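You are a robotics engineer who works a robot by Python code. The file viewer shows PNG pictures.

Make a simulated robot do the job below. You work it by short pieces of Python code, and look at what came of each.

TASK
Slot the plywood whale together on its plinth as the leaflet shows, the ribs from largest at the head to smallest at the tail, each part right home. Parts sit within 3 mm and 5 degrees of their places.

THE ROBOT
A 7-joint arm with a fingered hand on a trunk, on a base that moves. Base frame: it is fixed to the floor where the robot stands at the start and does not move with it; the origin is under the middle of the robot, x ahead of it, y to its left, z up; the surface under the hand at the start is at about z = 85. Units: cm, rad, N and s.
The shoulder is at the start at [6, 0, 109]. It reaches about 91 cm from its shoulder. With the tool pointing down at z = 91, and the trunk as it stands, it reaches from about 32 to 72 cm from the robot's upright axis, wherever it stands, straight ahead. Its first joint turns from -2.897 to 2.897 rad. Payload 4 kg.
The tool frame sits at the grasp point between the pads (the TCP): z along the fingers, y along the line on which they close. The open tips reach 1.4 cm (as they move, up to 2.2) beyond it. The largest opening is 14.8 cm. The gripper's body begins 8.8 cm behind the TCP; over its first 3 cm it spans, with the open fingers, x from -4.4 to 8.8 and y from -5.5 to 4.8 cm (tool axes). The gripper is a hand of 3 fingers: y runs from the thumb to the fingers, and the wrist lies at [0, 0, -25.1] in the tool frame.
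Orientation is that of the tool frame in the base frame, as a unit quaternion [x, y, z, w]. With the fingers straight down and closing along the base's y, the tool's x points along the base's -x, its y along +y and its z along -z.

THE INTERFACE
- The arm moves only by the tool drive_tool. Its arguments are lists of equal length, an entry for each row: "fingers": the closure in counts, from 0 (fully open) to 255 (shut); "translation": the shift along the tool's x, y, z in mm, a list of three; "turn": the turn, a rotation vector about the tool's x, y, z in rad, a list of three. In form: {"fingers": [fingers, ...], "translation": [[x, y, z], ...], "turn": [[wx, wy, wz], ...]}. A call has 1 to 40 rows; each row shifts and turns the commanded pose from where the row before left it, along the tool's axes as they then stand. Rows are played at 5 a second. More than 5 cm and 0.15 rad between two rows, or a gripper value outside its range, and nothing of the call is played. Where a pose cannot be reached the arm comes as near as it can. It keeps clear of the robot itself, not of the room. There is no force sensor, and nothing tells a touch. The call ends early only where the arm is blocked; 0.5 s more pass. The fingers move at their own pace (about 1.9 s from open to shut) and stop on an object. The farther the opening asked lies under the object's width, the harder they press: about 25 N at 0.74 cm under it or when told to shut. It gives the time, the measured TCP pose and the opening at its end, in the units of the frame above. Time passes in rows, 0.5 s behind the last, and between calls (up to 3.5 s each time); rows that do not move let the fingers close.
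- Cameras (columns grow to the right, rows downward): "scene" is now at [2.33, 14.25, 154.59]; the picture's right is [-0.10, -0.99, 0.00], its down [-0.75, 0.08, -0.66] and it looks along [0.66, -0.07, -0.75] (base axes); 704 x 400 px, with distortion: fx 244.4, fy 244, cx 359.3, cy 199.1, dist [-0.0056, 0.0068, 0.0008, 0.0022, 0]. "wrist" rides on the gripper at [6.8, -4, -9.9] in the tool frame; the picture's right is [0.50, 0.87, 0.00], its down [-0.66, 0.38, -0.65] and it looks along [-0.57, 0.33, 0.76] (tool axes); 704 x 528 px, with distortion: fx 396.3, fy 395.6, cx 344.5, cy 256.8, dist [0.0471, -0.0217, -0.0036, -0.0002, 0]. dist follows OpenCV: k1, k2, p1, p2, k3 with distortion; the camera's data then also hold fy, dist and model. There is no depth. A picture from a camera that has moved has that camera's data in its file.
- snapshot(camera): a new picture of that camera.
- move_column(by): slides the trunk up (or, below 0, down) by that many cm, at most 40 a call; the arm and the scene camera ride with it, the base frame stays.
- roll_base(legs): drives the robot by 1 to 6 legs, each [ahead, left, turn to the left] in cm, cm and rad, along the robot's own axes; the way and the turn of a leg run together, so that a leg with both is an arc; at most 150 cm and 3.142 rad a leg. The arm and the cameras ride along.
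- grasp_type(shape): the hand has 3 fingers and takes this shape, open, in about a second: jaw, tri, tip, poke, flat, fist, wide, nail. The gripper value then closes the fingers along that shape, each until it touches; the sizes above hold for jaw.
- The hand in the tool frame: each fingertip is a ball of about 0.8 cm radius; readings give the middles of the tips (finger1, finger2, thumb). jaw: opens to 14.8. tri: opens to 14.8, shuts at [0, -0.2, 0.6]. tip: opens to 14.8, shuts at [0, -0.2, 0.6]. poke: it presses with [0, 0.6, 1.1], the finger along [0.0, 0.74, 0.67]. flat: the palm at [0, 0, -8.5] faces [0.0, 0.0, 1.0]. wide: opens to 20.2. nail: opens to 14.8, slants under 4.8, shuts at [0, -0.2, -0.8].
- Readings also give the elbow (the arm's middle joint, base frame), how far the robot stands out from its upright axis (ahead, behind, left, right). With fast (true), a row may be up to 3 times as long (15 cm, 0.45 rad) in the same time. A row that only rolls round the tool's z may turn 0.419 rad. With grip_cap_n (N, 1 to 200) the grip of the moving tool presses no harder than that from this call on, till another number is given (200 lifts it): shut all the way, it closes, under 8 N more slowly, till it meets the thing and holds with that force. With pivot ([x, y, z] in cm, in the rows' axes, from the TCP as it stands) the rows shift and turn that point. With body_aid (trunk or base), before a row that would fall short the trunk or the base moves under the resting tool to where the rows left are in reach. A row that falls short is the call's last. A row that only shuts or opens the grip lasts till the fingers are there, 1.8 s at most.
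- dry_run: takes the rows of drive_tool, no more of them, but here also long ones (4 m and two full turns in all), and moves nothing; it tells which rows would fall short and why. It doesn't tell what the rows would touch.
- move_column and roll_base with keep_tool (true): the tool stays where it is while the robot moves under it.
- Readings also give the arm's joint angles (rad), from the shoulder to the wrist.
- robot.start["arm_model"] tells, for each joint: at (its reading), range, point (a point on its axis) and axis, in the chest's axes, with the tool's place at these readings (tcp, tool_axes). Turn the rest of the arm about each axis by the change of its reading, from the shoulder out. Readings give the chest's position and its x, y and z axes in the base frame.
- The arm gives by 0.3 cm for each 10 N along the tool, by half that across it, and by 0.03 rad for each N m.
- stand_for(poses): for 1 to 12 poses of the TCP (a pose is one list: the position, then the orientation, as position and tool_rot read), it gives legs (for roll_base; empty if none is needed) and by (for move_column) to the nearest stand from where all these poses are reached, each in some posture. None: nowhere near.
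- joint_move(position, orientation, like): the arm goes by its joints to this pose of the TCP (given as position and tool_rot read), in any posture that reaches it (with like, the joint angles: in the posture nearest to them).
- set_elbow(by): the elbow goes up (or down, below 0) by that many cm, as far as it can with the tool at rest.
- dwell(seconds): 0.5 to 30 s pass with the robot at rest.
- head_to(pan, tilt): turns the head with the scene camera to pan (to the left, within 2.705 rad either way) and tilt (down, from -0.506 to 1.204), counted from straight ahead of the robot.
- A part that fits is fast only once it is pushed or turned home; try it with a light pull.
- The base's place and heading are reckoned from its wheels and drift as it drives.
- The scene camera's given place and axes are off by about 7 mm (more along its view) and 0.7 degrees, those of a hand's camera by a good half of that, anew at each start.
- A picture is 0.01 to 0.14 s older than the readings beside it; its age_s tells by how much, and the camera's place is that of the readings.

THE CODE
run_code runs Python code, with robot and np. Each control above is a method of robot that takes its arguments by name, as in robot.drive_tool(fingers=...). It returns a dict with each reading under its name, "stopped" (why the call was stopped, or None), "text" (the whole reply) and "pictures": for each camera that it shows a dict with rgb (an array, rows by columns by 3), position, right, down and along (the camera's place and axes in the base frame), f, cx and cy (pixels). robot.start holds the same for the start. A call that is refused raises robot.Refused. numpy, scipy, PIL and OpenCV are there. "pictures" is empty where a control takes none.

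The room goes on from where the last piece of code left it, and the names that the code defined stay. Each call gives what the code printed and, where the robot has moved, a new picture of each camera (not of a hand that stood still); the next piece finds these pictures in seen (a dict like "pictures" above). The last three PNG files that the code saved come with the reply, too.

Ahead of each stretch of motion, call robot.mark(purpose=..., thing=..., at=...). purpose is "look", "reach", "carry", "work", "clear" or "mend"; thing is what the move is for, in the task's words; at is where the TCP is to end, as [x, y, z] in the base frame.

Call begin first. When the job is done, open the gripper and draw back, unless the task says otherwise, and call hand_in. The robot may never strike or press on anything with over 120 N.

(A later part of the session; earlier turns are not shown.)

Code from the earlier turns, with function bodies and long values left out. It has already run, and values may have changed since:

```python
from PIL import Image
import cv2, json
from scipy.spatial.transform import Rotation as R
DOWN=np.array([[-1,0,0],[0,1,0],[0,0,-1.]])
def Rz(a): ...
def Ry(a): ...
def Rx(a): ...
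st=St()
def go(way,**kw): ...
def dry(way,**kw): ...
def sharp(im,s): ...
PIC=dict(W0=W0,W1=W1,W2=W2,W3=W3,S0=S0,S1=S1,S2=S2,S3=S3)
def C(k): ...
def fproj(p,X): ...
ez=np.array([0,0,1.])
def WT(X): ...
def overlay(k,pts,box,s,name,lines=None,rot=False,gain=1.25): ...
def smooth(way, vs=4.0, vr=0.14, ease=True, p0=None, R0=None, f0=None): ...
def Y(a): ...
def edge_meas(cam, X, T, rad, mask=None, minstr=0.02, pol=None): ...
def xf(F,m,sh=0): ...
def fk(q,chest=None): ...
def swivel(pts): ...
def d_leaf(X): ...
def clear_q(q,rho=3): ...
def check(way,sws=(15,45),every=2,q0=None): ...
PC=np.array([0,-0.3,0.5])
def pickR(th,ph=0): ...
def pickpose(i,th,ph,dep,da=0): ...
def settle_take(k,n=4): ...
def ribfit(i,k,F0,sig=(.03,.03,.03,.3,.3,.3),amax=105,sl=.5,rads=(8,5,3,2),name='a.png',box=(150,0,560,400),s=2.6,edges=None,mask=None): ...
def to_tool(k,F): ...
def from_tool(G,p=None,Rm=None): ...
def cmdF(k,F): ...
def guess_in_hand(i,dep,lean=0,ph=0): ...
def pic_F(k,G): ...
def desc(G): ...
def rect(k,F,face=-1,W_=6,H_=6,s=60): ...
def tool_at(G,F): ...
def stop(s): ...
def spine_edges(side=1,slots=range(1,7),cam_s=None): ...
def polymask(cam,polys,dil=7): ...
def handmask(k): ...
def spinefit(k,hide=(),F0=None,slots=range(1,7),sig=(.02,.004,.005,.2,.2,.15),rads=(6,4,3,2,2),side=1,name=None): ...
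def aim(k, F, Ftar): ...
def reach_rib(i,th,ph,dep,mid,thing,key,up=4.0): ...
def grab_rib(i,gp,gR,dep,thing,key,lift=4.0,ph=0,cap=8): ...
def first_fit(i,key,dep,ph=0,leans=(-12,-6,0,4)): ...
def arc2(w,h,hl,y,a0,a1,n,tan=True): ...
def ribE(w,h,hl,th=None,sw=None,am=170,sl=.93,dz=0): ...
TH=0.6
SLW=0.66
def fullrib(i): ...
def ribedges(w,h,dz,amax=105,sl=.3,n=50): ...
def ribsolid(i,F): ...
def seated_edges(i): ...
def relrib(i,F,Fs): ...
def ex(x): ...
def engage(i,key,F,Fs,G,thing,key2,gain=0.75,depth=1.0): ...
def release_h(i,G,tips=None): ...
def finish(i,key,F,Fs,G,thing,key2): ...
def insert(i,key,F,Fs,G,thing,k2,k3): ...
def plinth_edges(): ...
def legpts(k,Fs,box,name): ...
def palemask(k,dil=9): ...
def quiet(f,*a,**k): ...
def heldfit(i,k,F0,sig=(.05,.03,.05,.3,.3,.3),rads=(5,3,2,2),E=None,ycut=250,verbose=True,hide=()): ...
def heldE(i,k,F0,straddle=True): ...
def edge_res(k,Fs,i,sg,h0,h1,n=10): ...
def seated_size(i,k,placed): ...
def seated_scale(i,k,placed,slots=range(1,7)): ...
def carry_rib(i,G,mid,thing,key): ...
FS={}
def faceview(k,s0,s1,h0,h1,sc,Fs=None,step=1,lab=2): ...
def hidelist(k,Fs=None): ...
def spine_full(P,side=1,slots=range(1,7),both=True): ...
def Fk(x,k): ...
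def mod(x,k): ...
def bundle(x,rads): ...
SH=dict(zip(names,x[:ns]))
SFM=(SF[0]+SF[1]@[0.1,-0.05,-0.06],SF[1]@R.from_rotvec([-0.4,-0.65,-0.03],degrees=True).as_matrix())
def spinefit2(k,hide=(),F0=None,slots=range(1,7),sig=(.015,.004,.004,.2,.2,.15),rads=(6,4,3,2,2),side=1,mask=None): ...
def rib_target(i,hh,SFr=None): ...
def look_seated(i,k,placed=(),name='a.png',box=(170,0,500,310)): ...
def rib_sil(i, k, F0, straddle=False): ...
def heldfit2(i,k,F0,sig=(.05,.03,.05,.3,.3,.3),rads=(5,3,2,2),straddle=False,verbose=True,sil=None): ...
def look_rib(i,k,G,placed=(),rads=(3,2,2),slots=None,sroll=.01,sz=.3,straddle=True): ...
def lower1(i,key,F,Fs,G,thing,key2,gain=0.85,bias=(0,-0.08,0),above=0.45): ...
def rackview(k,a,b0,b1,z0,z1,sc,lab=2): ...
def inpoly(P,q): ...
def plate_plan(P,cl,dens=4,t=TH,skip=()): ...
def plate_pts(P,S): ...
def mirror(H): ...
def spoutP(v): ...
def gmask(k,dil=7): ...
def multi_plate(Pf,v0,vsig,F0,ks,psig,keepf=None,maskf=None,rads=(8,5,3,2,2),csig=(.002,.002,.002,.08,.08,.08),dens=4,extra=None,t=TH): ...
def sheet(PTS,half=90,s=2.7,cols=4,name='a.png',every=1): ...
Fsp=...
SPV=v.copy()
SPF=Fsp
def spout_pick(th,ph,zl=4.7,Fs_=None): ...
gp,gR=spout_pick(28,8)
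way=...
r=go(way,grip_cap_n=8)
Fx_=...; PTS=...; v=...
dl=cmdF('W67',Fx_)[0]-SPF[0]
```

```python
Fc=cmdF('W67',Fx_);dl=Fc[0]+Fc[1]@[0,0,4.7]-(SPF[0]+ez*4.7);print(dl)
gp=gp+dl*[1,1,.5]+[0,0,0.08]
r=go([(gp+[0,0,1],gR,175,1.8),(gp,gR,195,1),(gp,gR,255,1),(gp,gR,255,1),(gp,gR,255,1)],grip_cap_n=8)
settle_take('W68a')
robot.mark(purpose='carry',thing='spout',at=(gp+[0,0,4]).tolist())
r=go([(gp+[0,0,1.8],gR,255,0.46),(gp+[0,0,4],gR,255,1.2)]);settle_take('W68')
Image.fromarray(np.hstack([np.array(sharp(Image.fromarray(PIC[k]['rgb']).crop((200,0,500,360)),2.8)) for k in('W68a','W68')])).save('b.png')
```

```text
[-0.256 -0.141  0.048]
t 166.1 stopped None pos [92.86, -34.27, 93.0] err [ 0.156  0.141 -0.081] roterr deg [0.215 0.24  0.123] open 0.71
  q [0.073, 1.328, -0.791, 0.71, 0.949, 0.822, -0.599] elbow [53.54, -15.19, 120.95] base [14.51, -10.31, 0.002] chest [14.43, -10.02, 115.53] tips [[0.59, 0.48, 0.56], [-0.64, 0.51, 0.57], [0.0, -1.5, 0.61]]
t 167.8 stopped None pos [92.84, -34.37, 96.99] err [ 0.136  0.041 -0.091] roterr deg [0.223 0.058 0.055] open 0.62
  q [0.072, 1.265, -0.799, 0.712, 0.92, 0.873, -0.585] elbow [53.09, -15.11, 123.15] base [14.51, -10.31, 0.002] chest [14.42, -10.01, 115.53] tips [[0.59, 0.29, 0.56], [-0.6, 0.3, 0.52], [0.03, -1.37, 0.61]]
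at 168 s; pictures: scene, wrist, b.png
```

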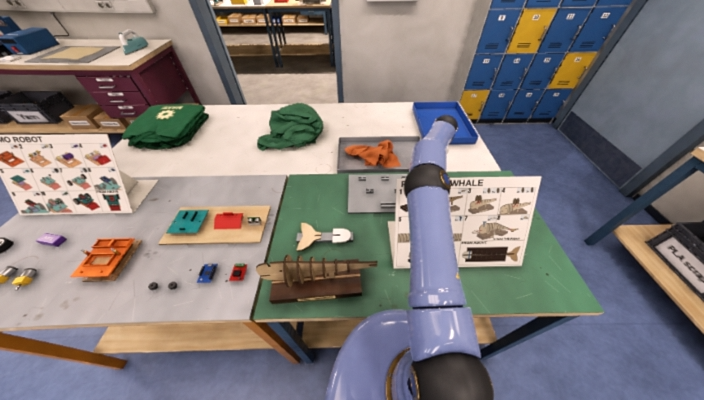

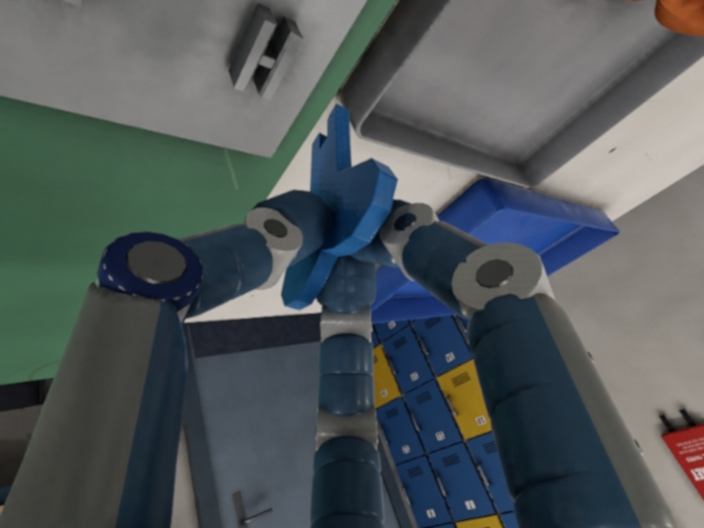

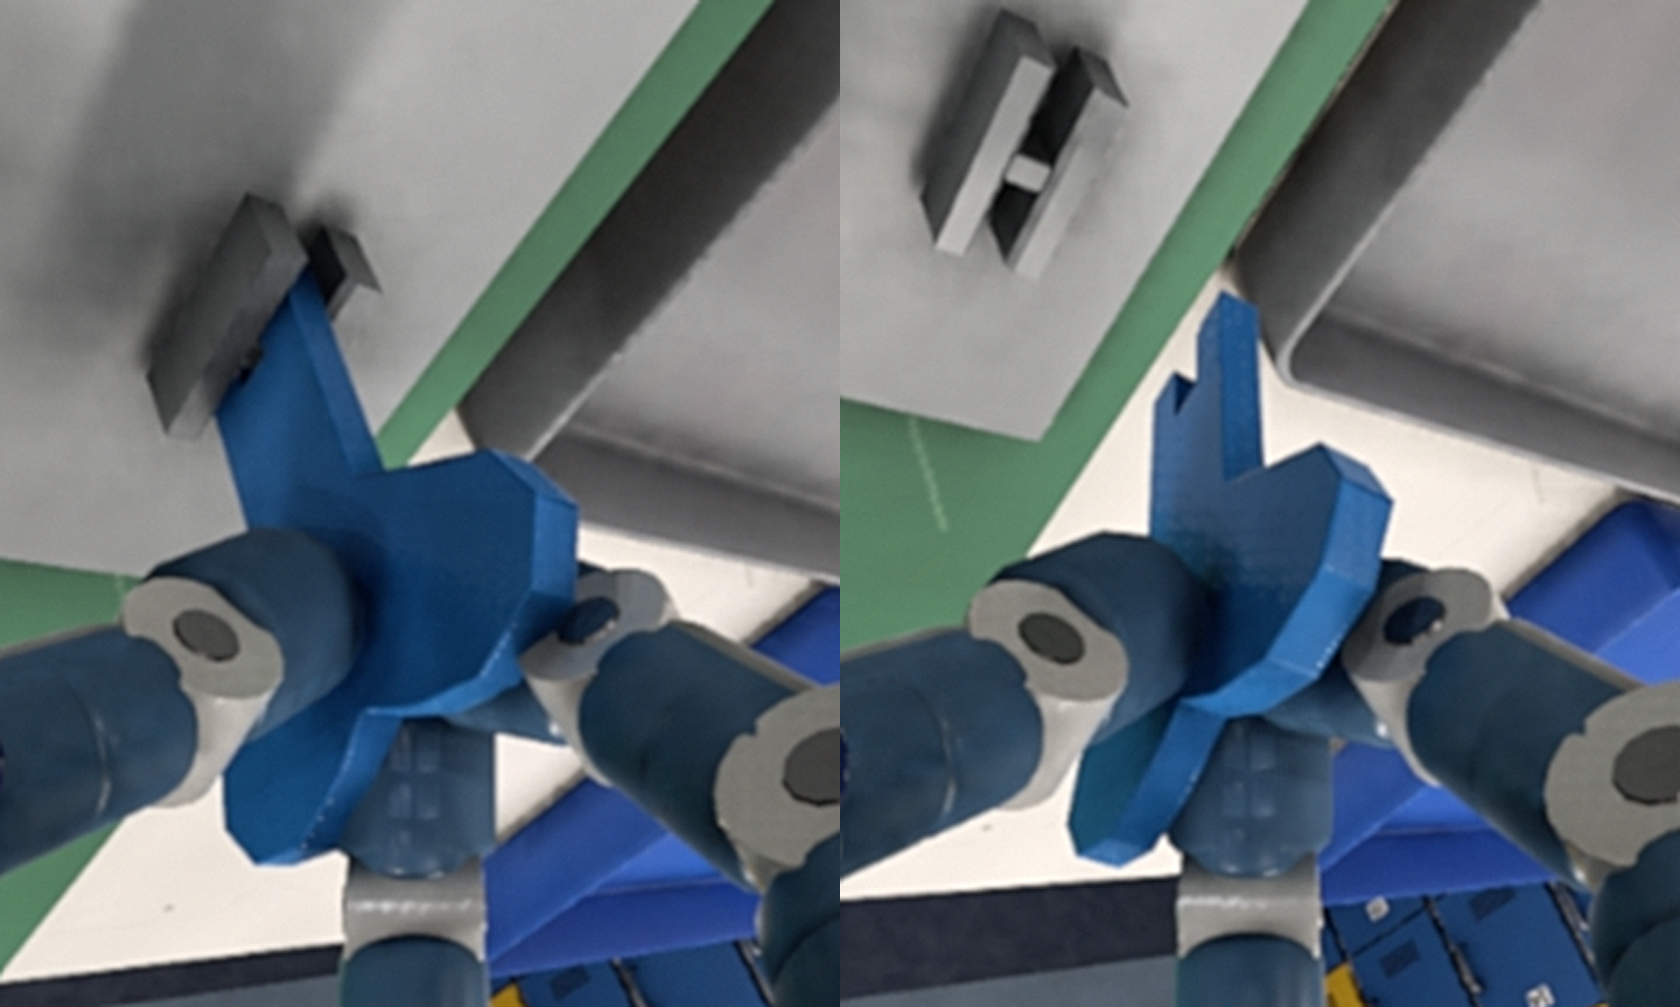

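```python
def spoutP(v):
    w=SLW/2;c=.15;sl=v[11]
    return mirror([(w,0),(w,-sl+c),(w+c,-sl),(v[0],-sl),(v[0],v[1]),(v[2],v[3]),(v[4],v[5]),(v[6],v[7]),(v[8],v[9]),(0.65,v[12]),(0,v[10])])
kk=['W3','W4','W5','W22','W35','W55','W56','W61','W67']
SPV,SPF2,PTS,FK=multi_plate(spoutP,np.r_[SPV[:12],6.05],[.2]*11+[.001,.2],SPF,kk,(.01,.005,.01,.4,.4,.001),keepf=lambda X,S,k:X[:,2]>0.5,maskf=gmask,rads=(4,3,2,2))
def thumbmask(k):
    m=np.zeros((528,704),np.uint8);cv2.fillPoly(m,[np.array([(243,210),(262,194),(297,185),(320,190),(336,212),(335,238),(322,256),(297,268),(275,290),(240,290)])],1);return m>0
def spout_guess(lean,roll=8,zl=4.6):
    Rg=DOWN.T@Ry(roll)@Rx(0)
    g=guess_in_hand(6,1.05,lean,roll);return (PC+[0,-.2,0]-g[1]@[0,0,zl],g[1])
best=None
for ln in(-12,-8,-4,0):
    F0=pic_F('W68',spout_guess(ln))
    v,F,PTS,FK=quiet(multi_plate,spoutP,SPV,[.001]*13,F0,['W68'],(.1,.1,.05,.3,.3,.3),maskf=thumbmask,csig=[1e-4]*6,rads=(10,6,4,2,2))
    q,n,ok=edge_meas(C('W68'),*xf(F,plate_pts(spoutP(SPV),plate_plan(spoutP(SPV),F[1].T@(C('W68')['position']-F[0]))))[:2],2,thumbmask(0));X=xf(F,plate_pts(spoutP(SPV),plate_plan(spoutP(SPV),F[1].T@(C('W68')['position']-F[0]))))[0]
    sc=np.exp(-((fproj(C('W68'),X)-q)*n).sum(1)[ok]**2/.5).sum();print(ln,sc)
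    if best is None or sc>best[0]: best=(sc,F)
v,F,PTS,FK=multi_plate(spoutP,SPV,[.001]*11+[.2,.001],best[1],['W68'],(.1,.1,.05,.3,.3,.3),maskf=thumbmask,csig=[1e-4]*6,rads=(4,3,2,2),dens=6)
G=to_tool('W68',F);desc(G);sheet(PTS,half=115,s=5,cols=1);print('pinch in part',(PC-G[0])@G[1])
```

```text
shape [1.1  3.03 2.97 4.42 3.31 5.3  2.79 6.14 1.78 6.44 5.6  1.6  6.05] 
  +- [0.01 0.05 0.02 0.05 0.02 0.05 0.02 0.04 0.02 0.04 0.04 0.   0.04]
drot [-0.02 -0.05 -0.12] dpos [ 0.01  0.01 -0.  ] +- [0.06 0.05 0.  ]
  W3 111 med 0.16 [0.06 0.   0.04];  W4 110 med 0.07 [0.07 0.04 0.09];  W5 109 med 0.12 [ 0.02 -0.02  0.04];  W22 52 med 0.08 [ 0.04  0.05 -0.03];  W35 57 med 0.08 [-0.11 -0.01 -0.  ];  W55 92 med 0.17 [-0.05  0.02 -0.04];  W56 96 med 0.15 [-0.02  0.01 -0.08];  W61 100 med 0.11 [-0.09 -0.08 -0.06];  W67 88 med 0.18 [ 0.07 -0.02  0.05];
-12 40.400464924144835
-8 99.76118933066215
-4 99.74990485850574
0 41.99312741924682
shape [1.1  3.03 2.97 4.42 3.31 5.3  2.79 6.14 1.78 6.44 5.6  1.35 6.05] 
  +- [0.   0.   0.   0.   0.   0.   0.   0.   0.   0.   0.   0.03 0.  ]
drot [-0.37  0.84  0.34] dpos [-0.13 -0.07  0.06] +- [0.02 0.01 0.01]
  W68 202 med 0.22 [-0.  0.  0.];
in hand: o [ 0.604 -1.128  5.044] lean,roll,yaw [-6.002  8.073 -0.821]
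pinch in part [-0.052  0.353  4.644]
at 168 s; pictures: a.png
```

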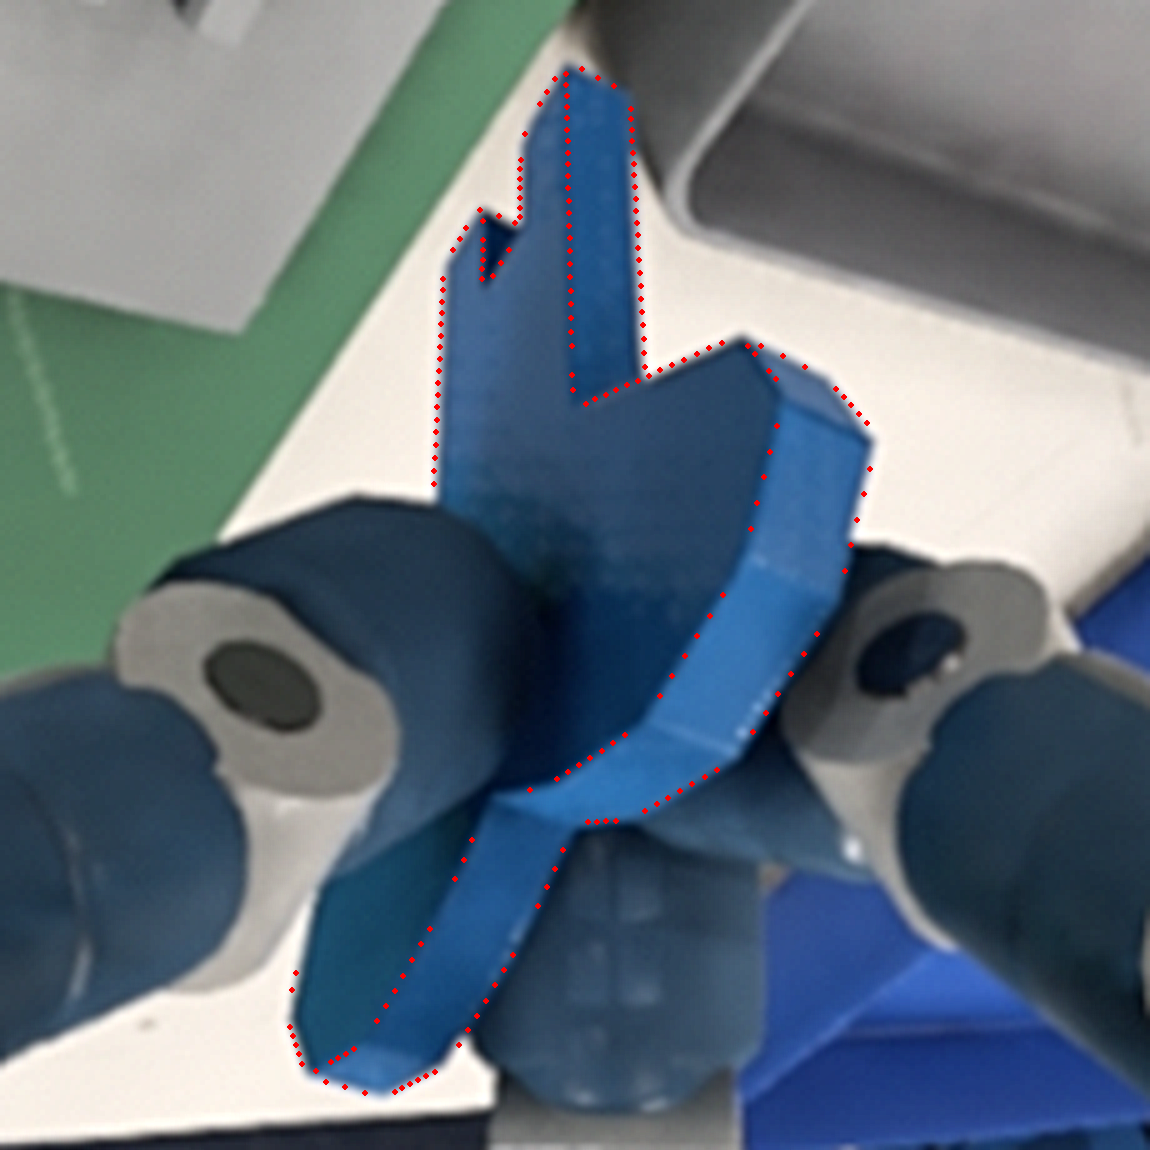

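```python
SPV=v*1.015
def spout_fit(k,F0,rads=(4,3,2,2),keepf=None,psig=(.05,.03,.05,.3,.3,.3)):
    v,F,PTS,FK=multi_plate(spoutP,SPV,[.001]*13,F0,[k],psig,maskf=thumbmask,csig=[1e-4]*6,rads=rads,dens=6,keepf=keepf);return F,PTS[k]
F,X=quiet(spout_fit,'W68',F);G=G68=to_tool('W68',F);desc(G);print('pinch in part',(PC-G[0])@G[1])
def spout_target(hh,Fs=None):
    Fs=SFM if Fs is None else Fs;return Fs[0]+Fs[1]@[SH['ps'],0,SH['pb']+hh],Fs[1]@Rz(-90)
hh=5.55-SH['pb']+SPV[11]+0.8
hp,hR=tool_at(G,spout_target(hh));hp=hp+[-0.1,0.0,0.1];print(hp,hR[:,2])
way=smooth([((92,-26,101),Rx(-7)@Ry(-26)@Y(-92),255),((86,-9,106),Rx(-3)@Ry(-17)@Y(-76),255),((72,11,110.5),Ry(-8)@Y(-40),255),(hp+[6,-1.5,2.0],Rz(-9)@hR,255),(hp+[0.3,0,0.9],hR,255)],vs=3.9,vr=0.125)+[(hp+[0,0,.35],hR,255,4.99,.149),(hp,hR,255,4.99,.149)]
check(way,every=1);dr=dry(way)
```

```text
in hand: o [ 0.521 -1.09   5.254] lean,roll,yaw [-5.991  8.104 -0.804]
pinch in part [-0.165  0.294  4.836]
[ 51.269  24.782 108.246] [ 0.151  0.11  -0.982]
sw 15 arm clr 8.0 hand clr 10.5 ikerr 0.00 maxreach 63.9 q [-1.498  0.354 -0.763  1.858  0.284  0.852 -0.929]
sw 45 arm clr 6.9 hand clr 10.5 ikerr 0.00 maxreach 63.9 q [-1.868  0.723 -1.415  1.858  0.844  1.083 -1.366]
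24 rows: every row is in reach
fingertips at the last pose, as now bent (base frame): [[50.8, 25.1, 107.6], [52.0, 25.2, 107.8], [51.4, 23.4, 107.5]]
at 168 s; pictures: scene, wrist
```

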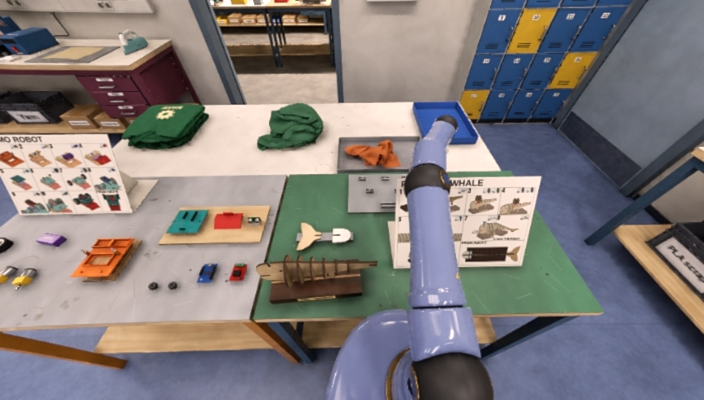

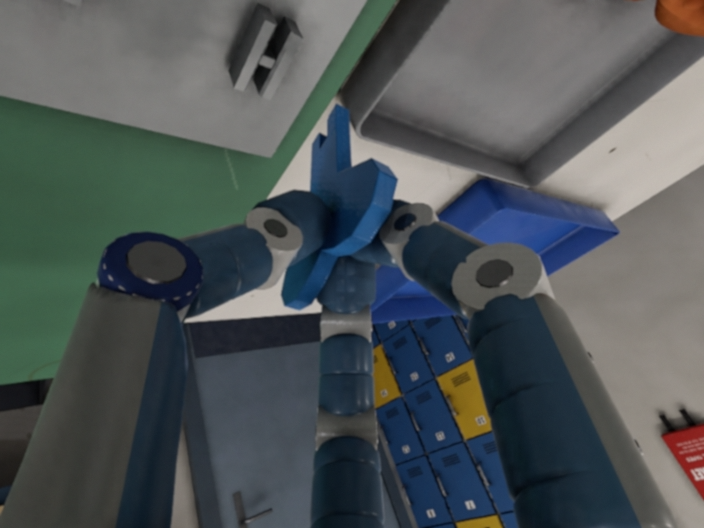

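```python
def platesolid(F,P): return np.vstack([F[0]+np.c_[P[:,0],np.full(len(P),y),P[:,1]]@F[1].T for y in(-TH/2,TH/2)])
def platemask(k,F,P,dil=7):
    m=np.zeros((528,704),np.uint8);c=C(k)
    Q=[np.clip(fproj(c,F[0]+np.c_[P[:,0],np.full(len(P),y),P[:,1]]@F[1].T),-3000,3000) for y in(-TH/2,TH/2)]
    for q in Q: cv2.fillPoly(m,[q.round().astype(np.int32)],1)
    for i in range(len(P)): cv2.fillPoly(m,[np.array([Q[0][i],Q[0][i-1],Q[1][i-1],Q[1][i]]).round().astype(np.int32)],1)
    return cv2.dilate(m,np.ones((dil,dil),np.uint8))>0
def look_spout(k,G,rads=(5,3,2,2),straddle=False,box=(170,0,500,310),s=3.6):
    F,X=spout_fit(k,pic_F(k,G),rads,keepf=(lambda X,S,k:~((X[:,0]>-0.4)&(X[:,2]<1.9))) if straddle else None)
    Fs,Xs=spinefit2(k,[ribsolid(j,rib_target(j,0)) for j in range(1,7)],slots=[],mask=handmask(k)|platemask(k,F,spoutP(SPV)),rads=(8,5,3,2,2))
    T=spout_target(0,Fs);o=T[1].T@(F[0]-T[0]);Rr=T[1].T@F[1]
    print('spout rel home (across, along, up): slot top',o,'mouth',o+Rr@[0,0,-SPV[11]],'lean,roll,yaw',R.from_matrix(Rr).as_euler('xyz',degrees=True))
    G=to_tool(k,F);desc(G);overlay(k,np.vstack([Xs,X[::2]]),box,s,'a.png');return F,Fs,G
robot.mark(purpose='carry',thing='spout',at=hp.tolist())
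r=go(way);settle_take('W69')
F,Fs,G=look_spout('W69',G,rads=(8,5,3,2,2))
```

```text
t 172.8 stopped None pos [51.42, 24.8, 108.32] err [0.151 0.018 0.074] roterr deg [ 0.204  0.256 -0.03 ] open 0.61
  q [-1.508, 0.354, -0.778, 1.848, 0.291, 0.867, -0.935] elbow [23.65, 3.69, 146.03] base [14.51, -10.31, 0.002] chest [14.41, -9.99, 115.22] tips [[0.59, 0.29, 0.56], [-0.59, 0.32, 0.51], [0.03, -1.37, 0.61]]
shape [1.12 3.08 3.01 4.49 3.36 5.38 2.83 6.23 1.8  6.54 5.69 1.37 6.14] 
  +- [0. 0. 0. 0. 0. 0. 0. 0. 0. 0. 0. 0. 0.]
drot [ 2.   -0.23  0.23] dpos [ 0.03  0.21 -0.01] +- [0.01 0.01 0.01]
  W69 204 med 0.20 [ 0.  0. -0.];
   W69 78 of 243 inl 77 med 0.12
spine drot [0.352 0.203 0.2  ] +- [0.13  0.129 0.097] dpos [-0.017  0.11  -0.135] +- [0.026 0.044 0.087]
spout rel home (across, along, up): slot top [-0.096  0.245  4.253] mouth [-0.087  0.298  2.888] lean,roll,yaw [ 2.218 -0.389  0.009]
in hand: o [ 0.493 -0.883  5.286] lean,roll,yaw [-3.953  7.893 -0.55 ]
at 173 s; pictures: scene, wrist, a.png
```

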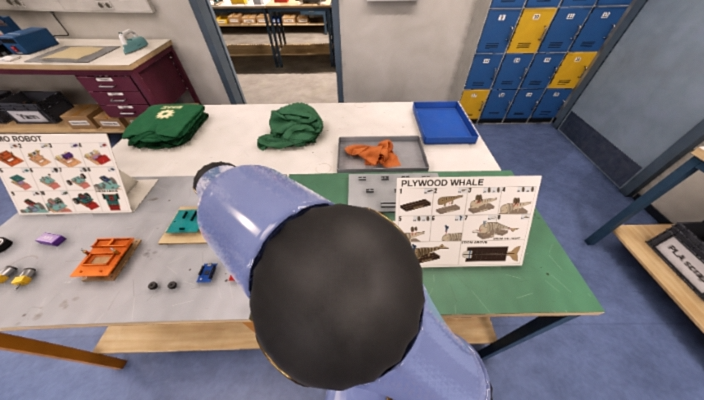

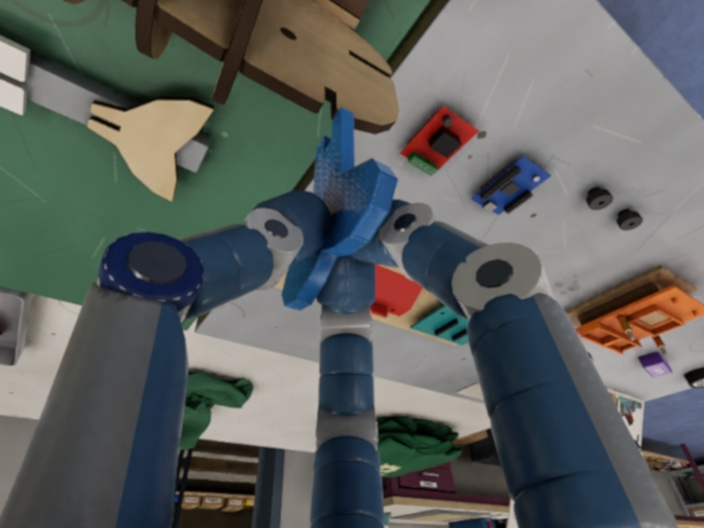

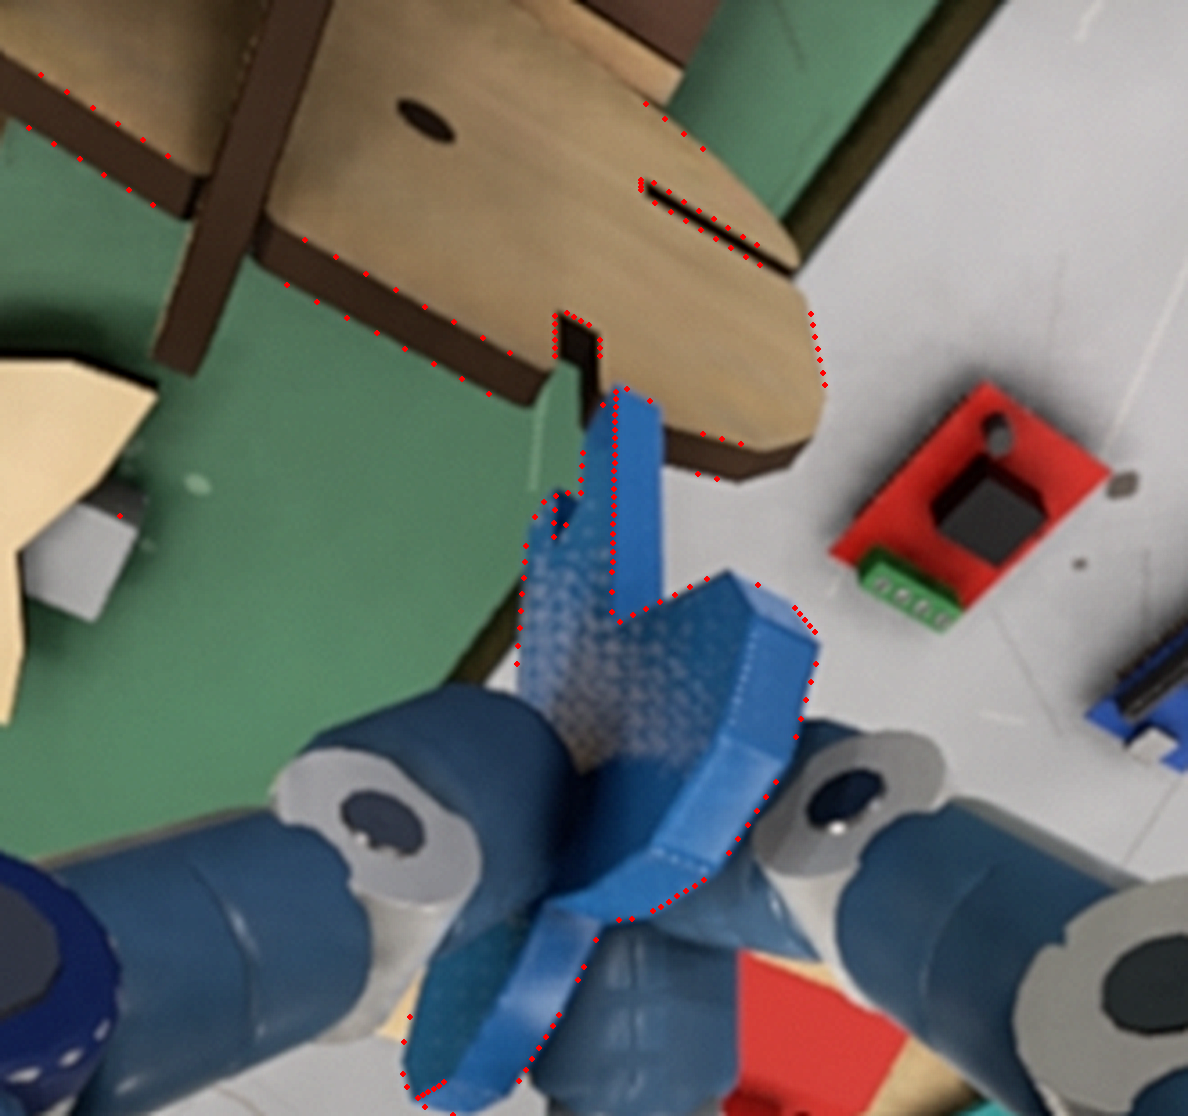

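```python
pa,Ra=aim('W69',F,spout_target(3.4,Fs));pb,Rb=aim('W69',F,spout_target(2.1,Fs));print(pa-st.p,pb-st.p)
robot.mark(purpose='carry',thing='spout',at=pb.tolist())
r=go([(pa,Ra,255,0.45),(pb,Rb,255,0.65)]);settle_take('W70')
F,Fs,G=look_spout('W70',G,straddle=True)
```

```text
[ 0.136 -0.035 -0.867] [ 0.142 -0.025 -2.167]
t 173.9 stopped None pos [51.49, 24.86, 106.02] err [ 0.08   0.103 -0.06 ] roterr deg [-0.119 -0.048  0.041] open 0.61
  q [-1.485, 0.414, -0.756, 1.843, 0.302, 0.857, -0.941] elbow [24.26, 5.69, 144.98] base [14.51, -10.31, 0.002] chest [14.41, -9.97, 115.22] tips [[0.59, 0.29, 0.56], [-0.59, 0.32, 0.51], [0.03, -1.37, 0.61]]
shape [1.12 3.08 3.01 4.49 3.36 5.38 2.83 6.23 1.8  6.54 5.69 1.37 6.14] 
  +- [0. 0. 0. 0. 0. 0. 0. 0. 0. 0. 0. 0. 0.]
drot [-0.01  0.09  0.05] dpos [-0.01 -0.    0.  ] +- [0.01 0.01 0.01]
  W70 165 med 0.21 [-0. -0.  0.];
   W70 65 of 243 inl 65 med 0.19
spine drot [0.278 0.072 0.152] +- [0.15  0.197 0.104] dpos [-0.077  0.133 -0.203] +- [0.039 0.048 0.086]
spout rel home (across, along, up): slot top [0.068 0.086 1.909] mouth [0.066 0.081 0.543] lean,roll,yaw [-0.207  0.078  0.144]
in hand: o [ 0.504 -0.884  5.279] lean,roll,yaw [-3.955  7.987 -0.505]
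at 174 s; pictures: scene, wrist, a.png
```

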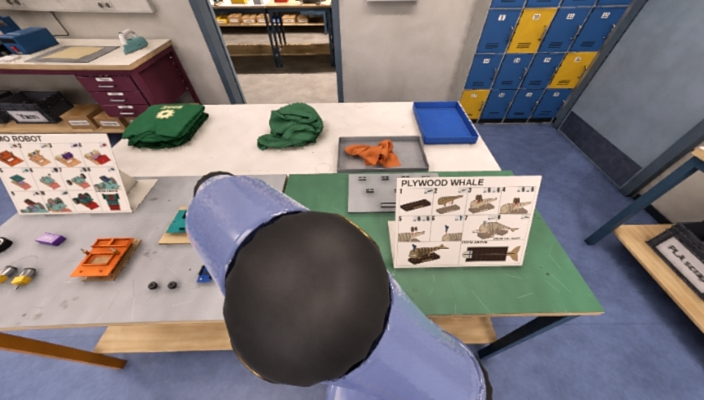

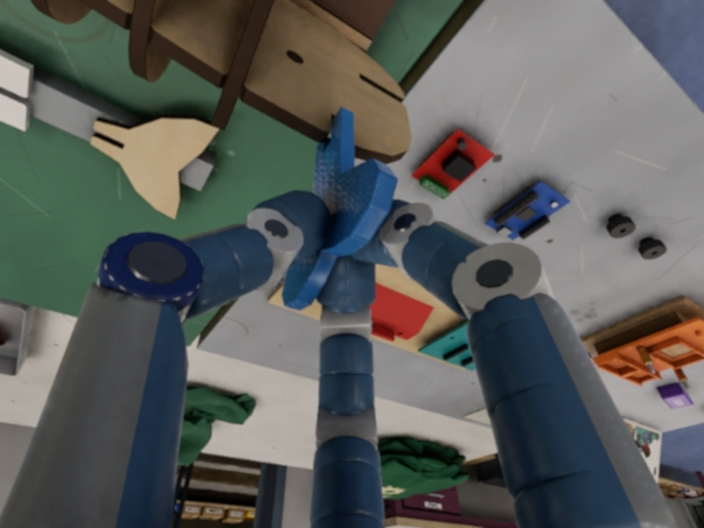

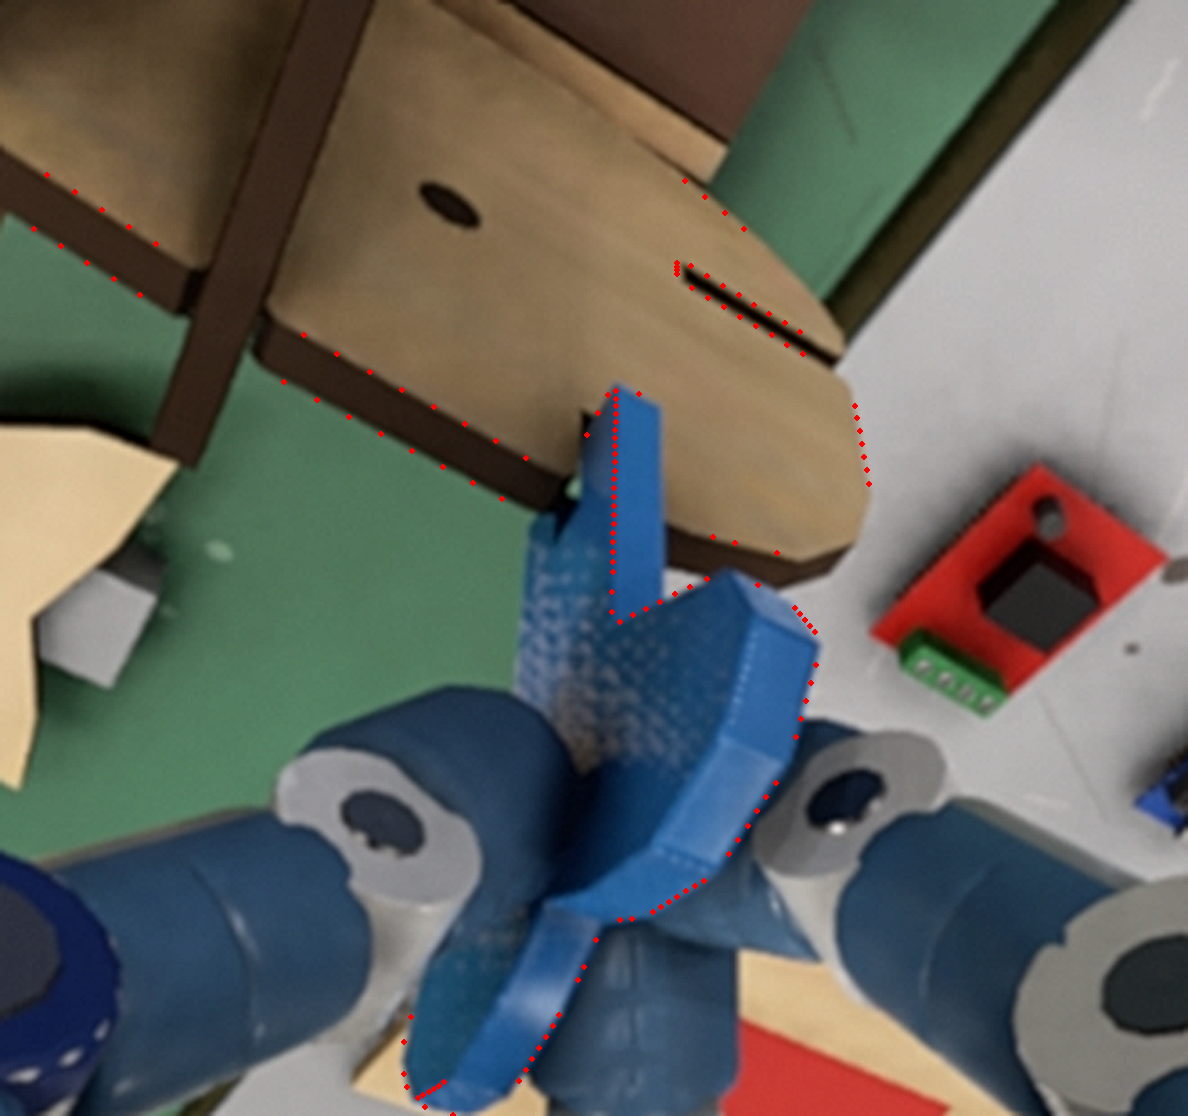

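```python
FS['W69']=quiet(look_spout,'W69',G)[1];FS['W70']=quiet(look_spout,'W70',G,straddle=True)[1]
for k in('W63','W64','W65','W66','W59','W60'): FS[k]=quiet(spinefit2,k,[ribsolid(j,rib_target(j,0)) for j in range(1,7)]+[ribsolid(6,rib_target(6,3))],slots=[])[0]
Image.fromarray(np.hstack([faceview(k,6,17,-5.5,7,75) for k in('W69','W70')])).save('a.png')
Image.fromarray(np.hstack([faceview(k,-20,-13,-3,3.5,110) for k in('W63','W66')])).save('b.png')
```

```text
at 174 s; pictures: a.png, b.png
```

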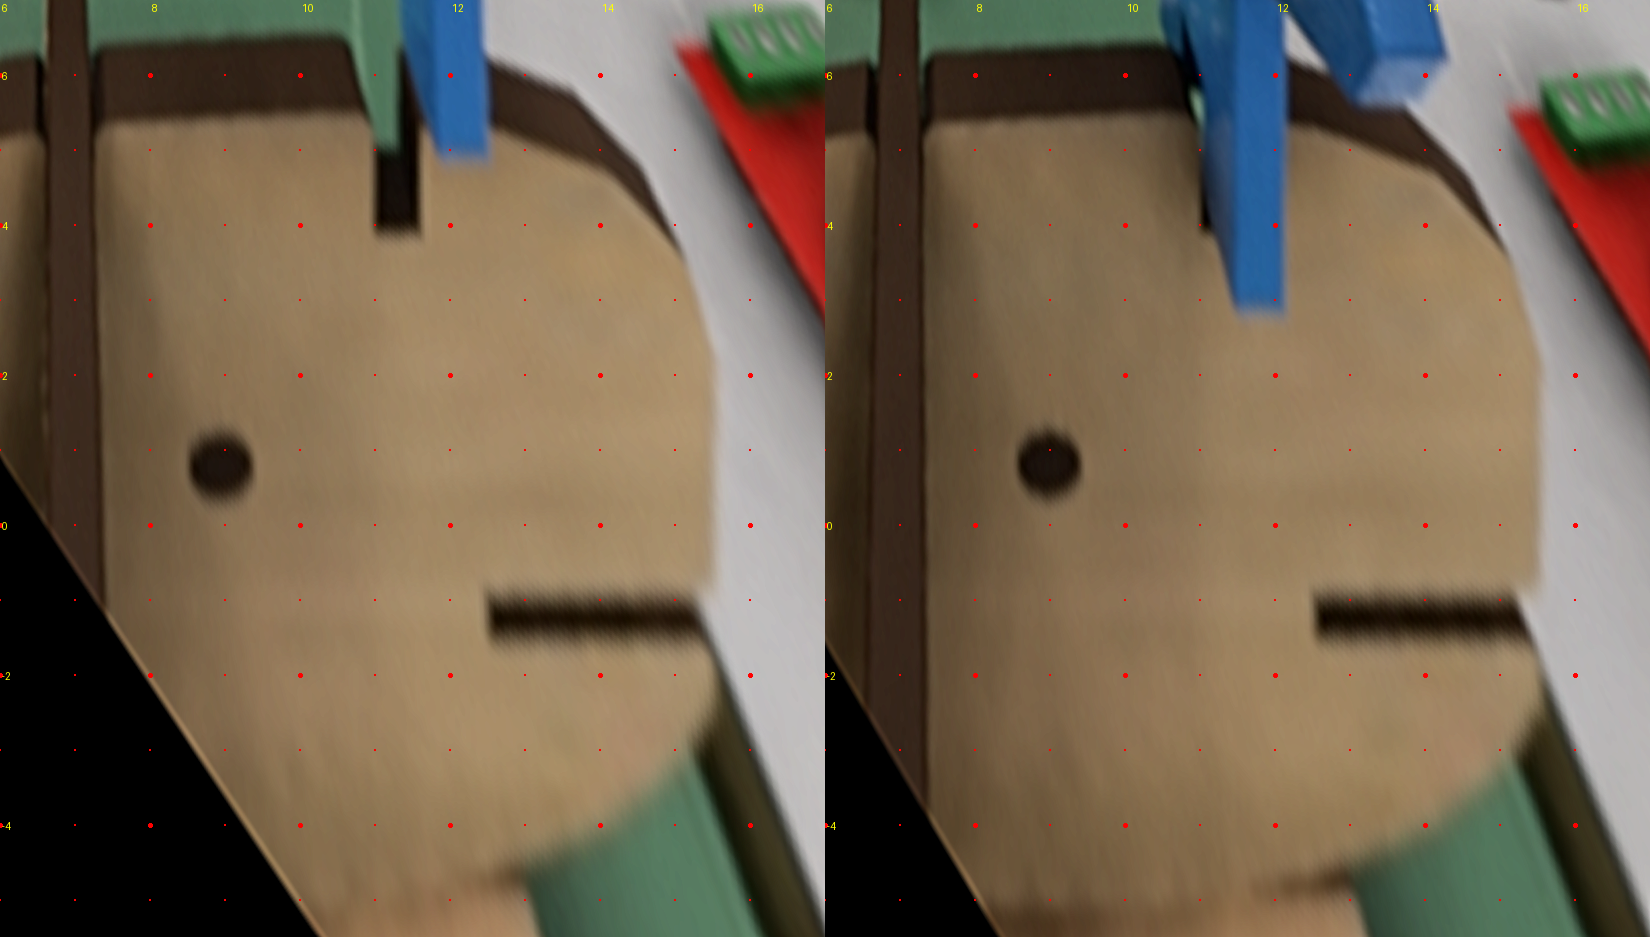

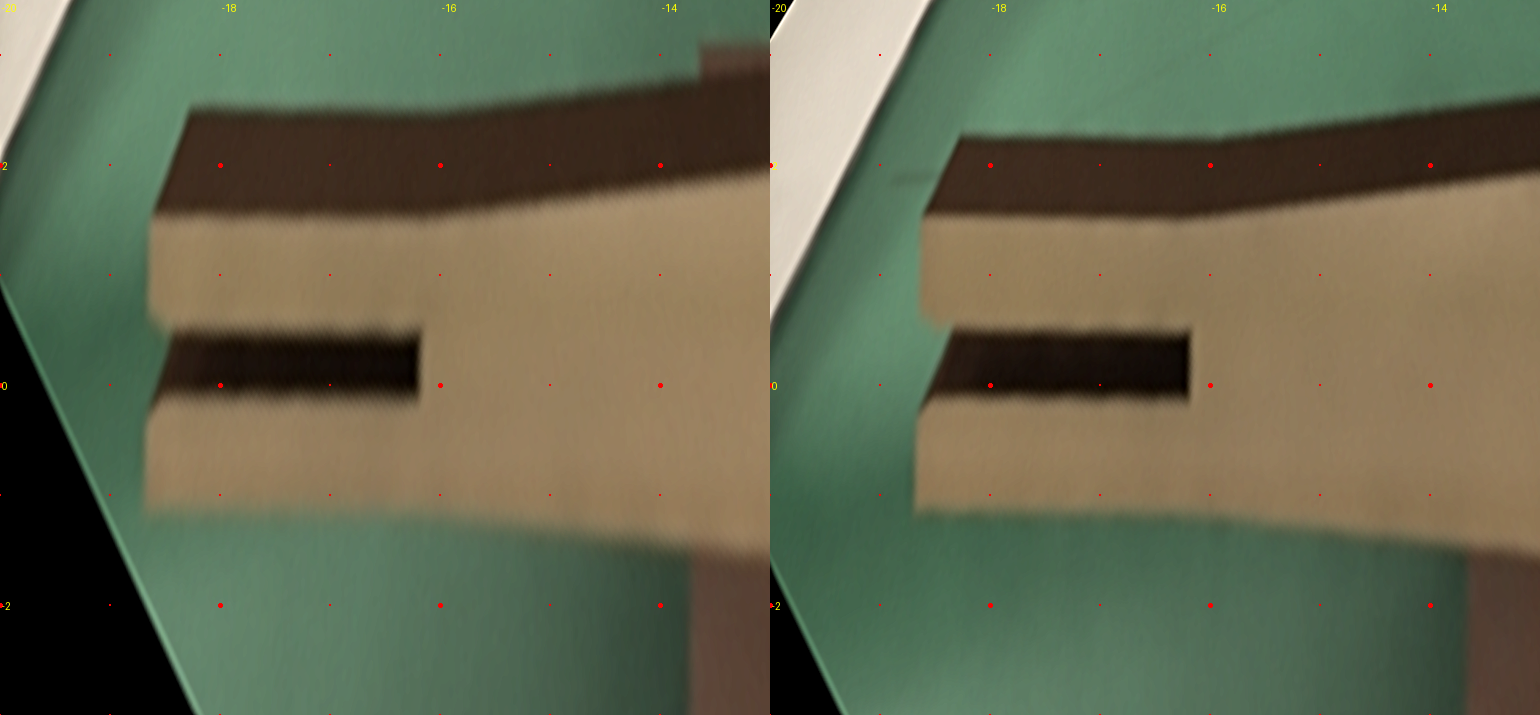

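```python
p1=st.p+[-0.06,-0.09,-0.1];p2=p1+[0,0,-0.75]
robot.mark(purpose='work',thing='spout',at=(p2-[0,0,1.0]).tolist())
r=go([(p1,None,255,0.3),(p2,None,255,0.25)]);settle_take('W71')
F,Fs,G=look_spout('W71',G,straddle=True)
```

```text
t 175.1 stopped None pos [51.49, 24.59, 105.27] err [ 0.14  -0.077  0.04 ] roterr deg [-0.005 -0.049  0.049] open 0.61
  q [-1.478, 0.419, -0.745, 1.861, 0.309, 0.833, -0.948] elbow [24.38, 5.75, 145.19] base [14.51, -10.31, 0.002] chest [14.4, -9.98, 115.22] tips [[0.59, 0.29, 0.56], [-0.59, 0.32, 0.51], [0.03, -1.37, 0.61]]
shape [1.12 3.08 3.01 4.49 3.36 5.38 2.83 6.23 1.8  6.54 5.69 1.37 6.14] 
  +- [0. 0. 0. 0. 0. 0. 0. 0. 0. 0. 0. 0. 0.]
drot [ 1.16 -0.08  0.11] dpos [0.   0.1  0.01] +- [0.01 0.01 0.01]
  W71 164 med 0.14 [0. 0. 0.];
   W71 63 of 243 inl 63 med 0.17
spine drot [0.403 0.161 0.254] +- [0.157 0.2   0.117] dpos [-0.115  0.072 -0.162] +- [0.038 0.047 0.08 ]
spout rel home (across, along, up): slot top [-0.037  0.002  1.226] mouth [-0.033  0.026 -0.14 ] lean,roll,yaw [ 1.019 -0.14   0.146]
in hand: o [ 0.502 -0.786  5.277] lean,roll,yaw [-2.779  7.914 -0.394]
at 175 s; pictures: scene, wrist, a.png
```

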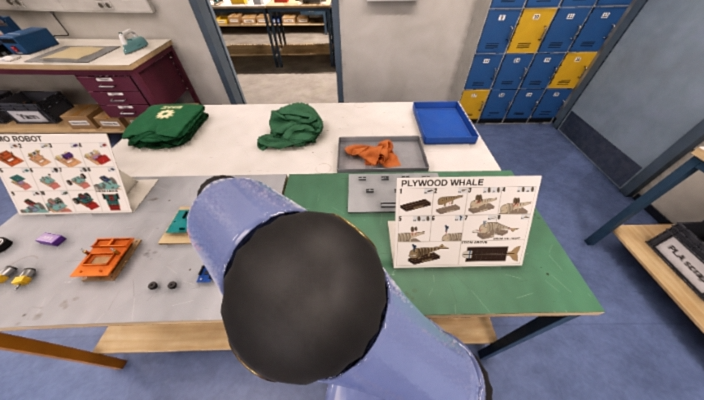

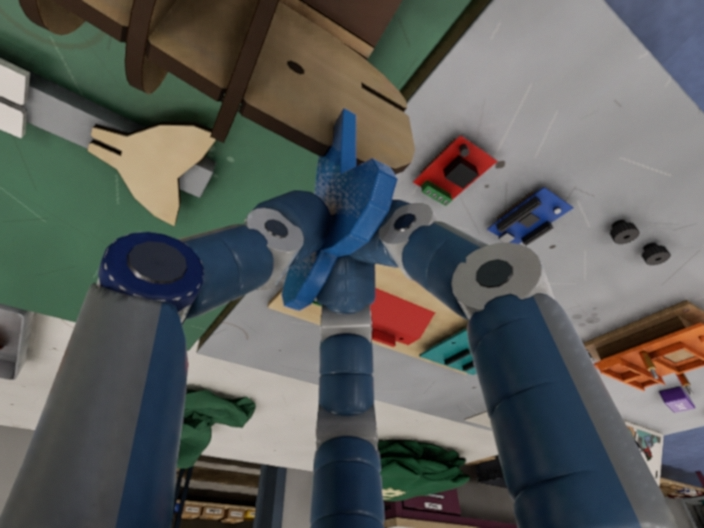

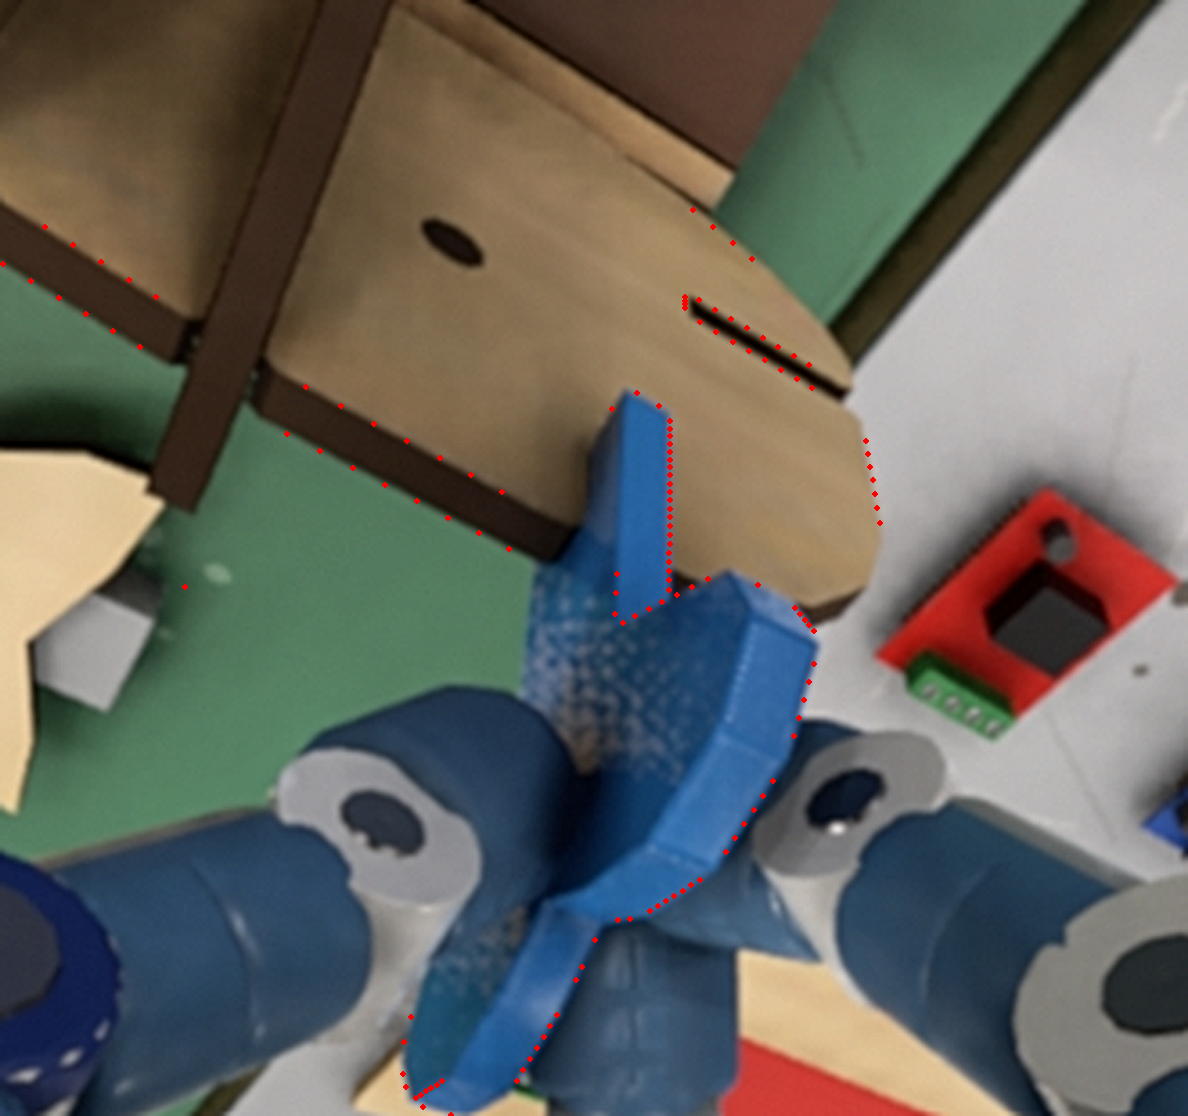

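```python
p2=st.p+[0.02,0.09,-1.2]
robot.mark(purpose='work',thing='spout',at=p2.tolist())
r=go([(st.p+[0.01,0.08,-0.3],None,255,0.35),(p2,None,255,0.3)]);settle_take('W72')
F,Fs,G=look_spout('W72',G,straddle=True)
```

```text
t 176.5 stopped None pos [51.38, 24.74, 104.03] err [ 0.01  -0.017  0.   ] roterr deg [-0.005 -0.049  0.049] open 0.61
  q [-1.464, 0.438, -0.728, 1.871, 0.326, 0.803, -0.958] elbow [24.48, 6.68, 144.61] base [14.51, -10.31, 0.002] chest [14.41, -9.98, 115.22] tips [[0.59, 0.29, 0.56], [-0.59, 0.32, 0.51], [0.03, -1.37, 0.61]]
shape [1.12 3.08 3.01 4.49 3.36 5.38 2.83 6.23 1.8  6.54 5.69 1.37 6.14] 
  +- [0. 0. 0. 0. 0. 0. 0. 0. 0. 0. 0. 0. 0.]
drot [-0.86 -0.01 -0.08] dpos [ 0.   -0.07  0.  ] +- [0.01 0.01 0.01]
  W72 164 med 0.19 [ 0. -0. -0.];
   W72 59 of 243 inl 59 med 0.21
spine drot [0.362 0.092 0.152] +- [0.164 0.195 0.124] dpos [-0.124 -0.03  -0.152] +- [0.034 0.047 0.073]
spout rel home (across, along, up): slot top [-0.074  0.019  0.05 ] mouth [-0.068  0.021 -1.316] lean,roll,yaw [ 0.078 -0.251  0.106]
in hand: o [ 0.498 -0.86   5.273] lean,roll,yaw [-3.647  7.898 -0.47 ]
at 176 s; pictures: scene, wrist, a.png
```

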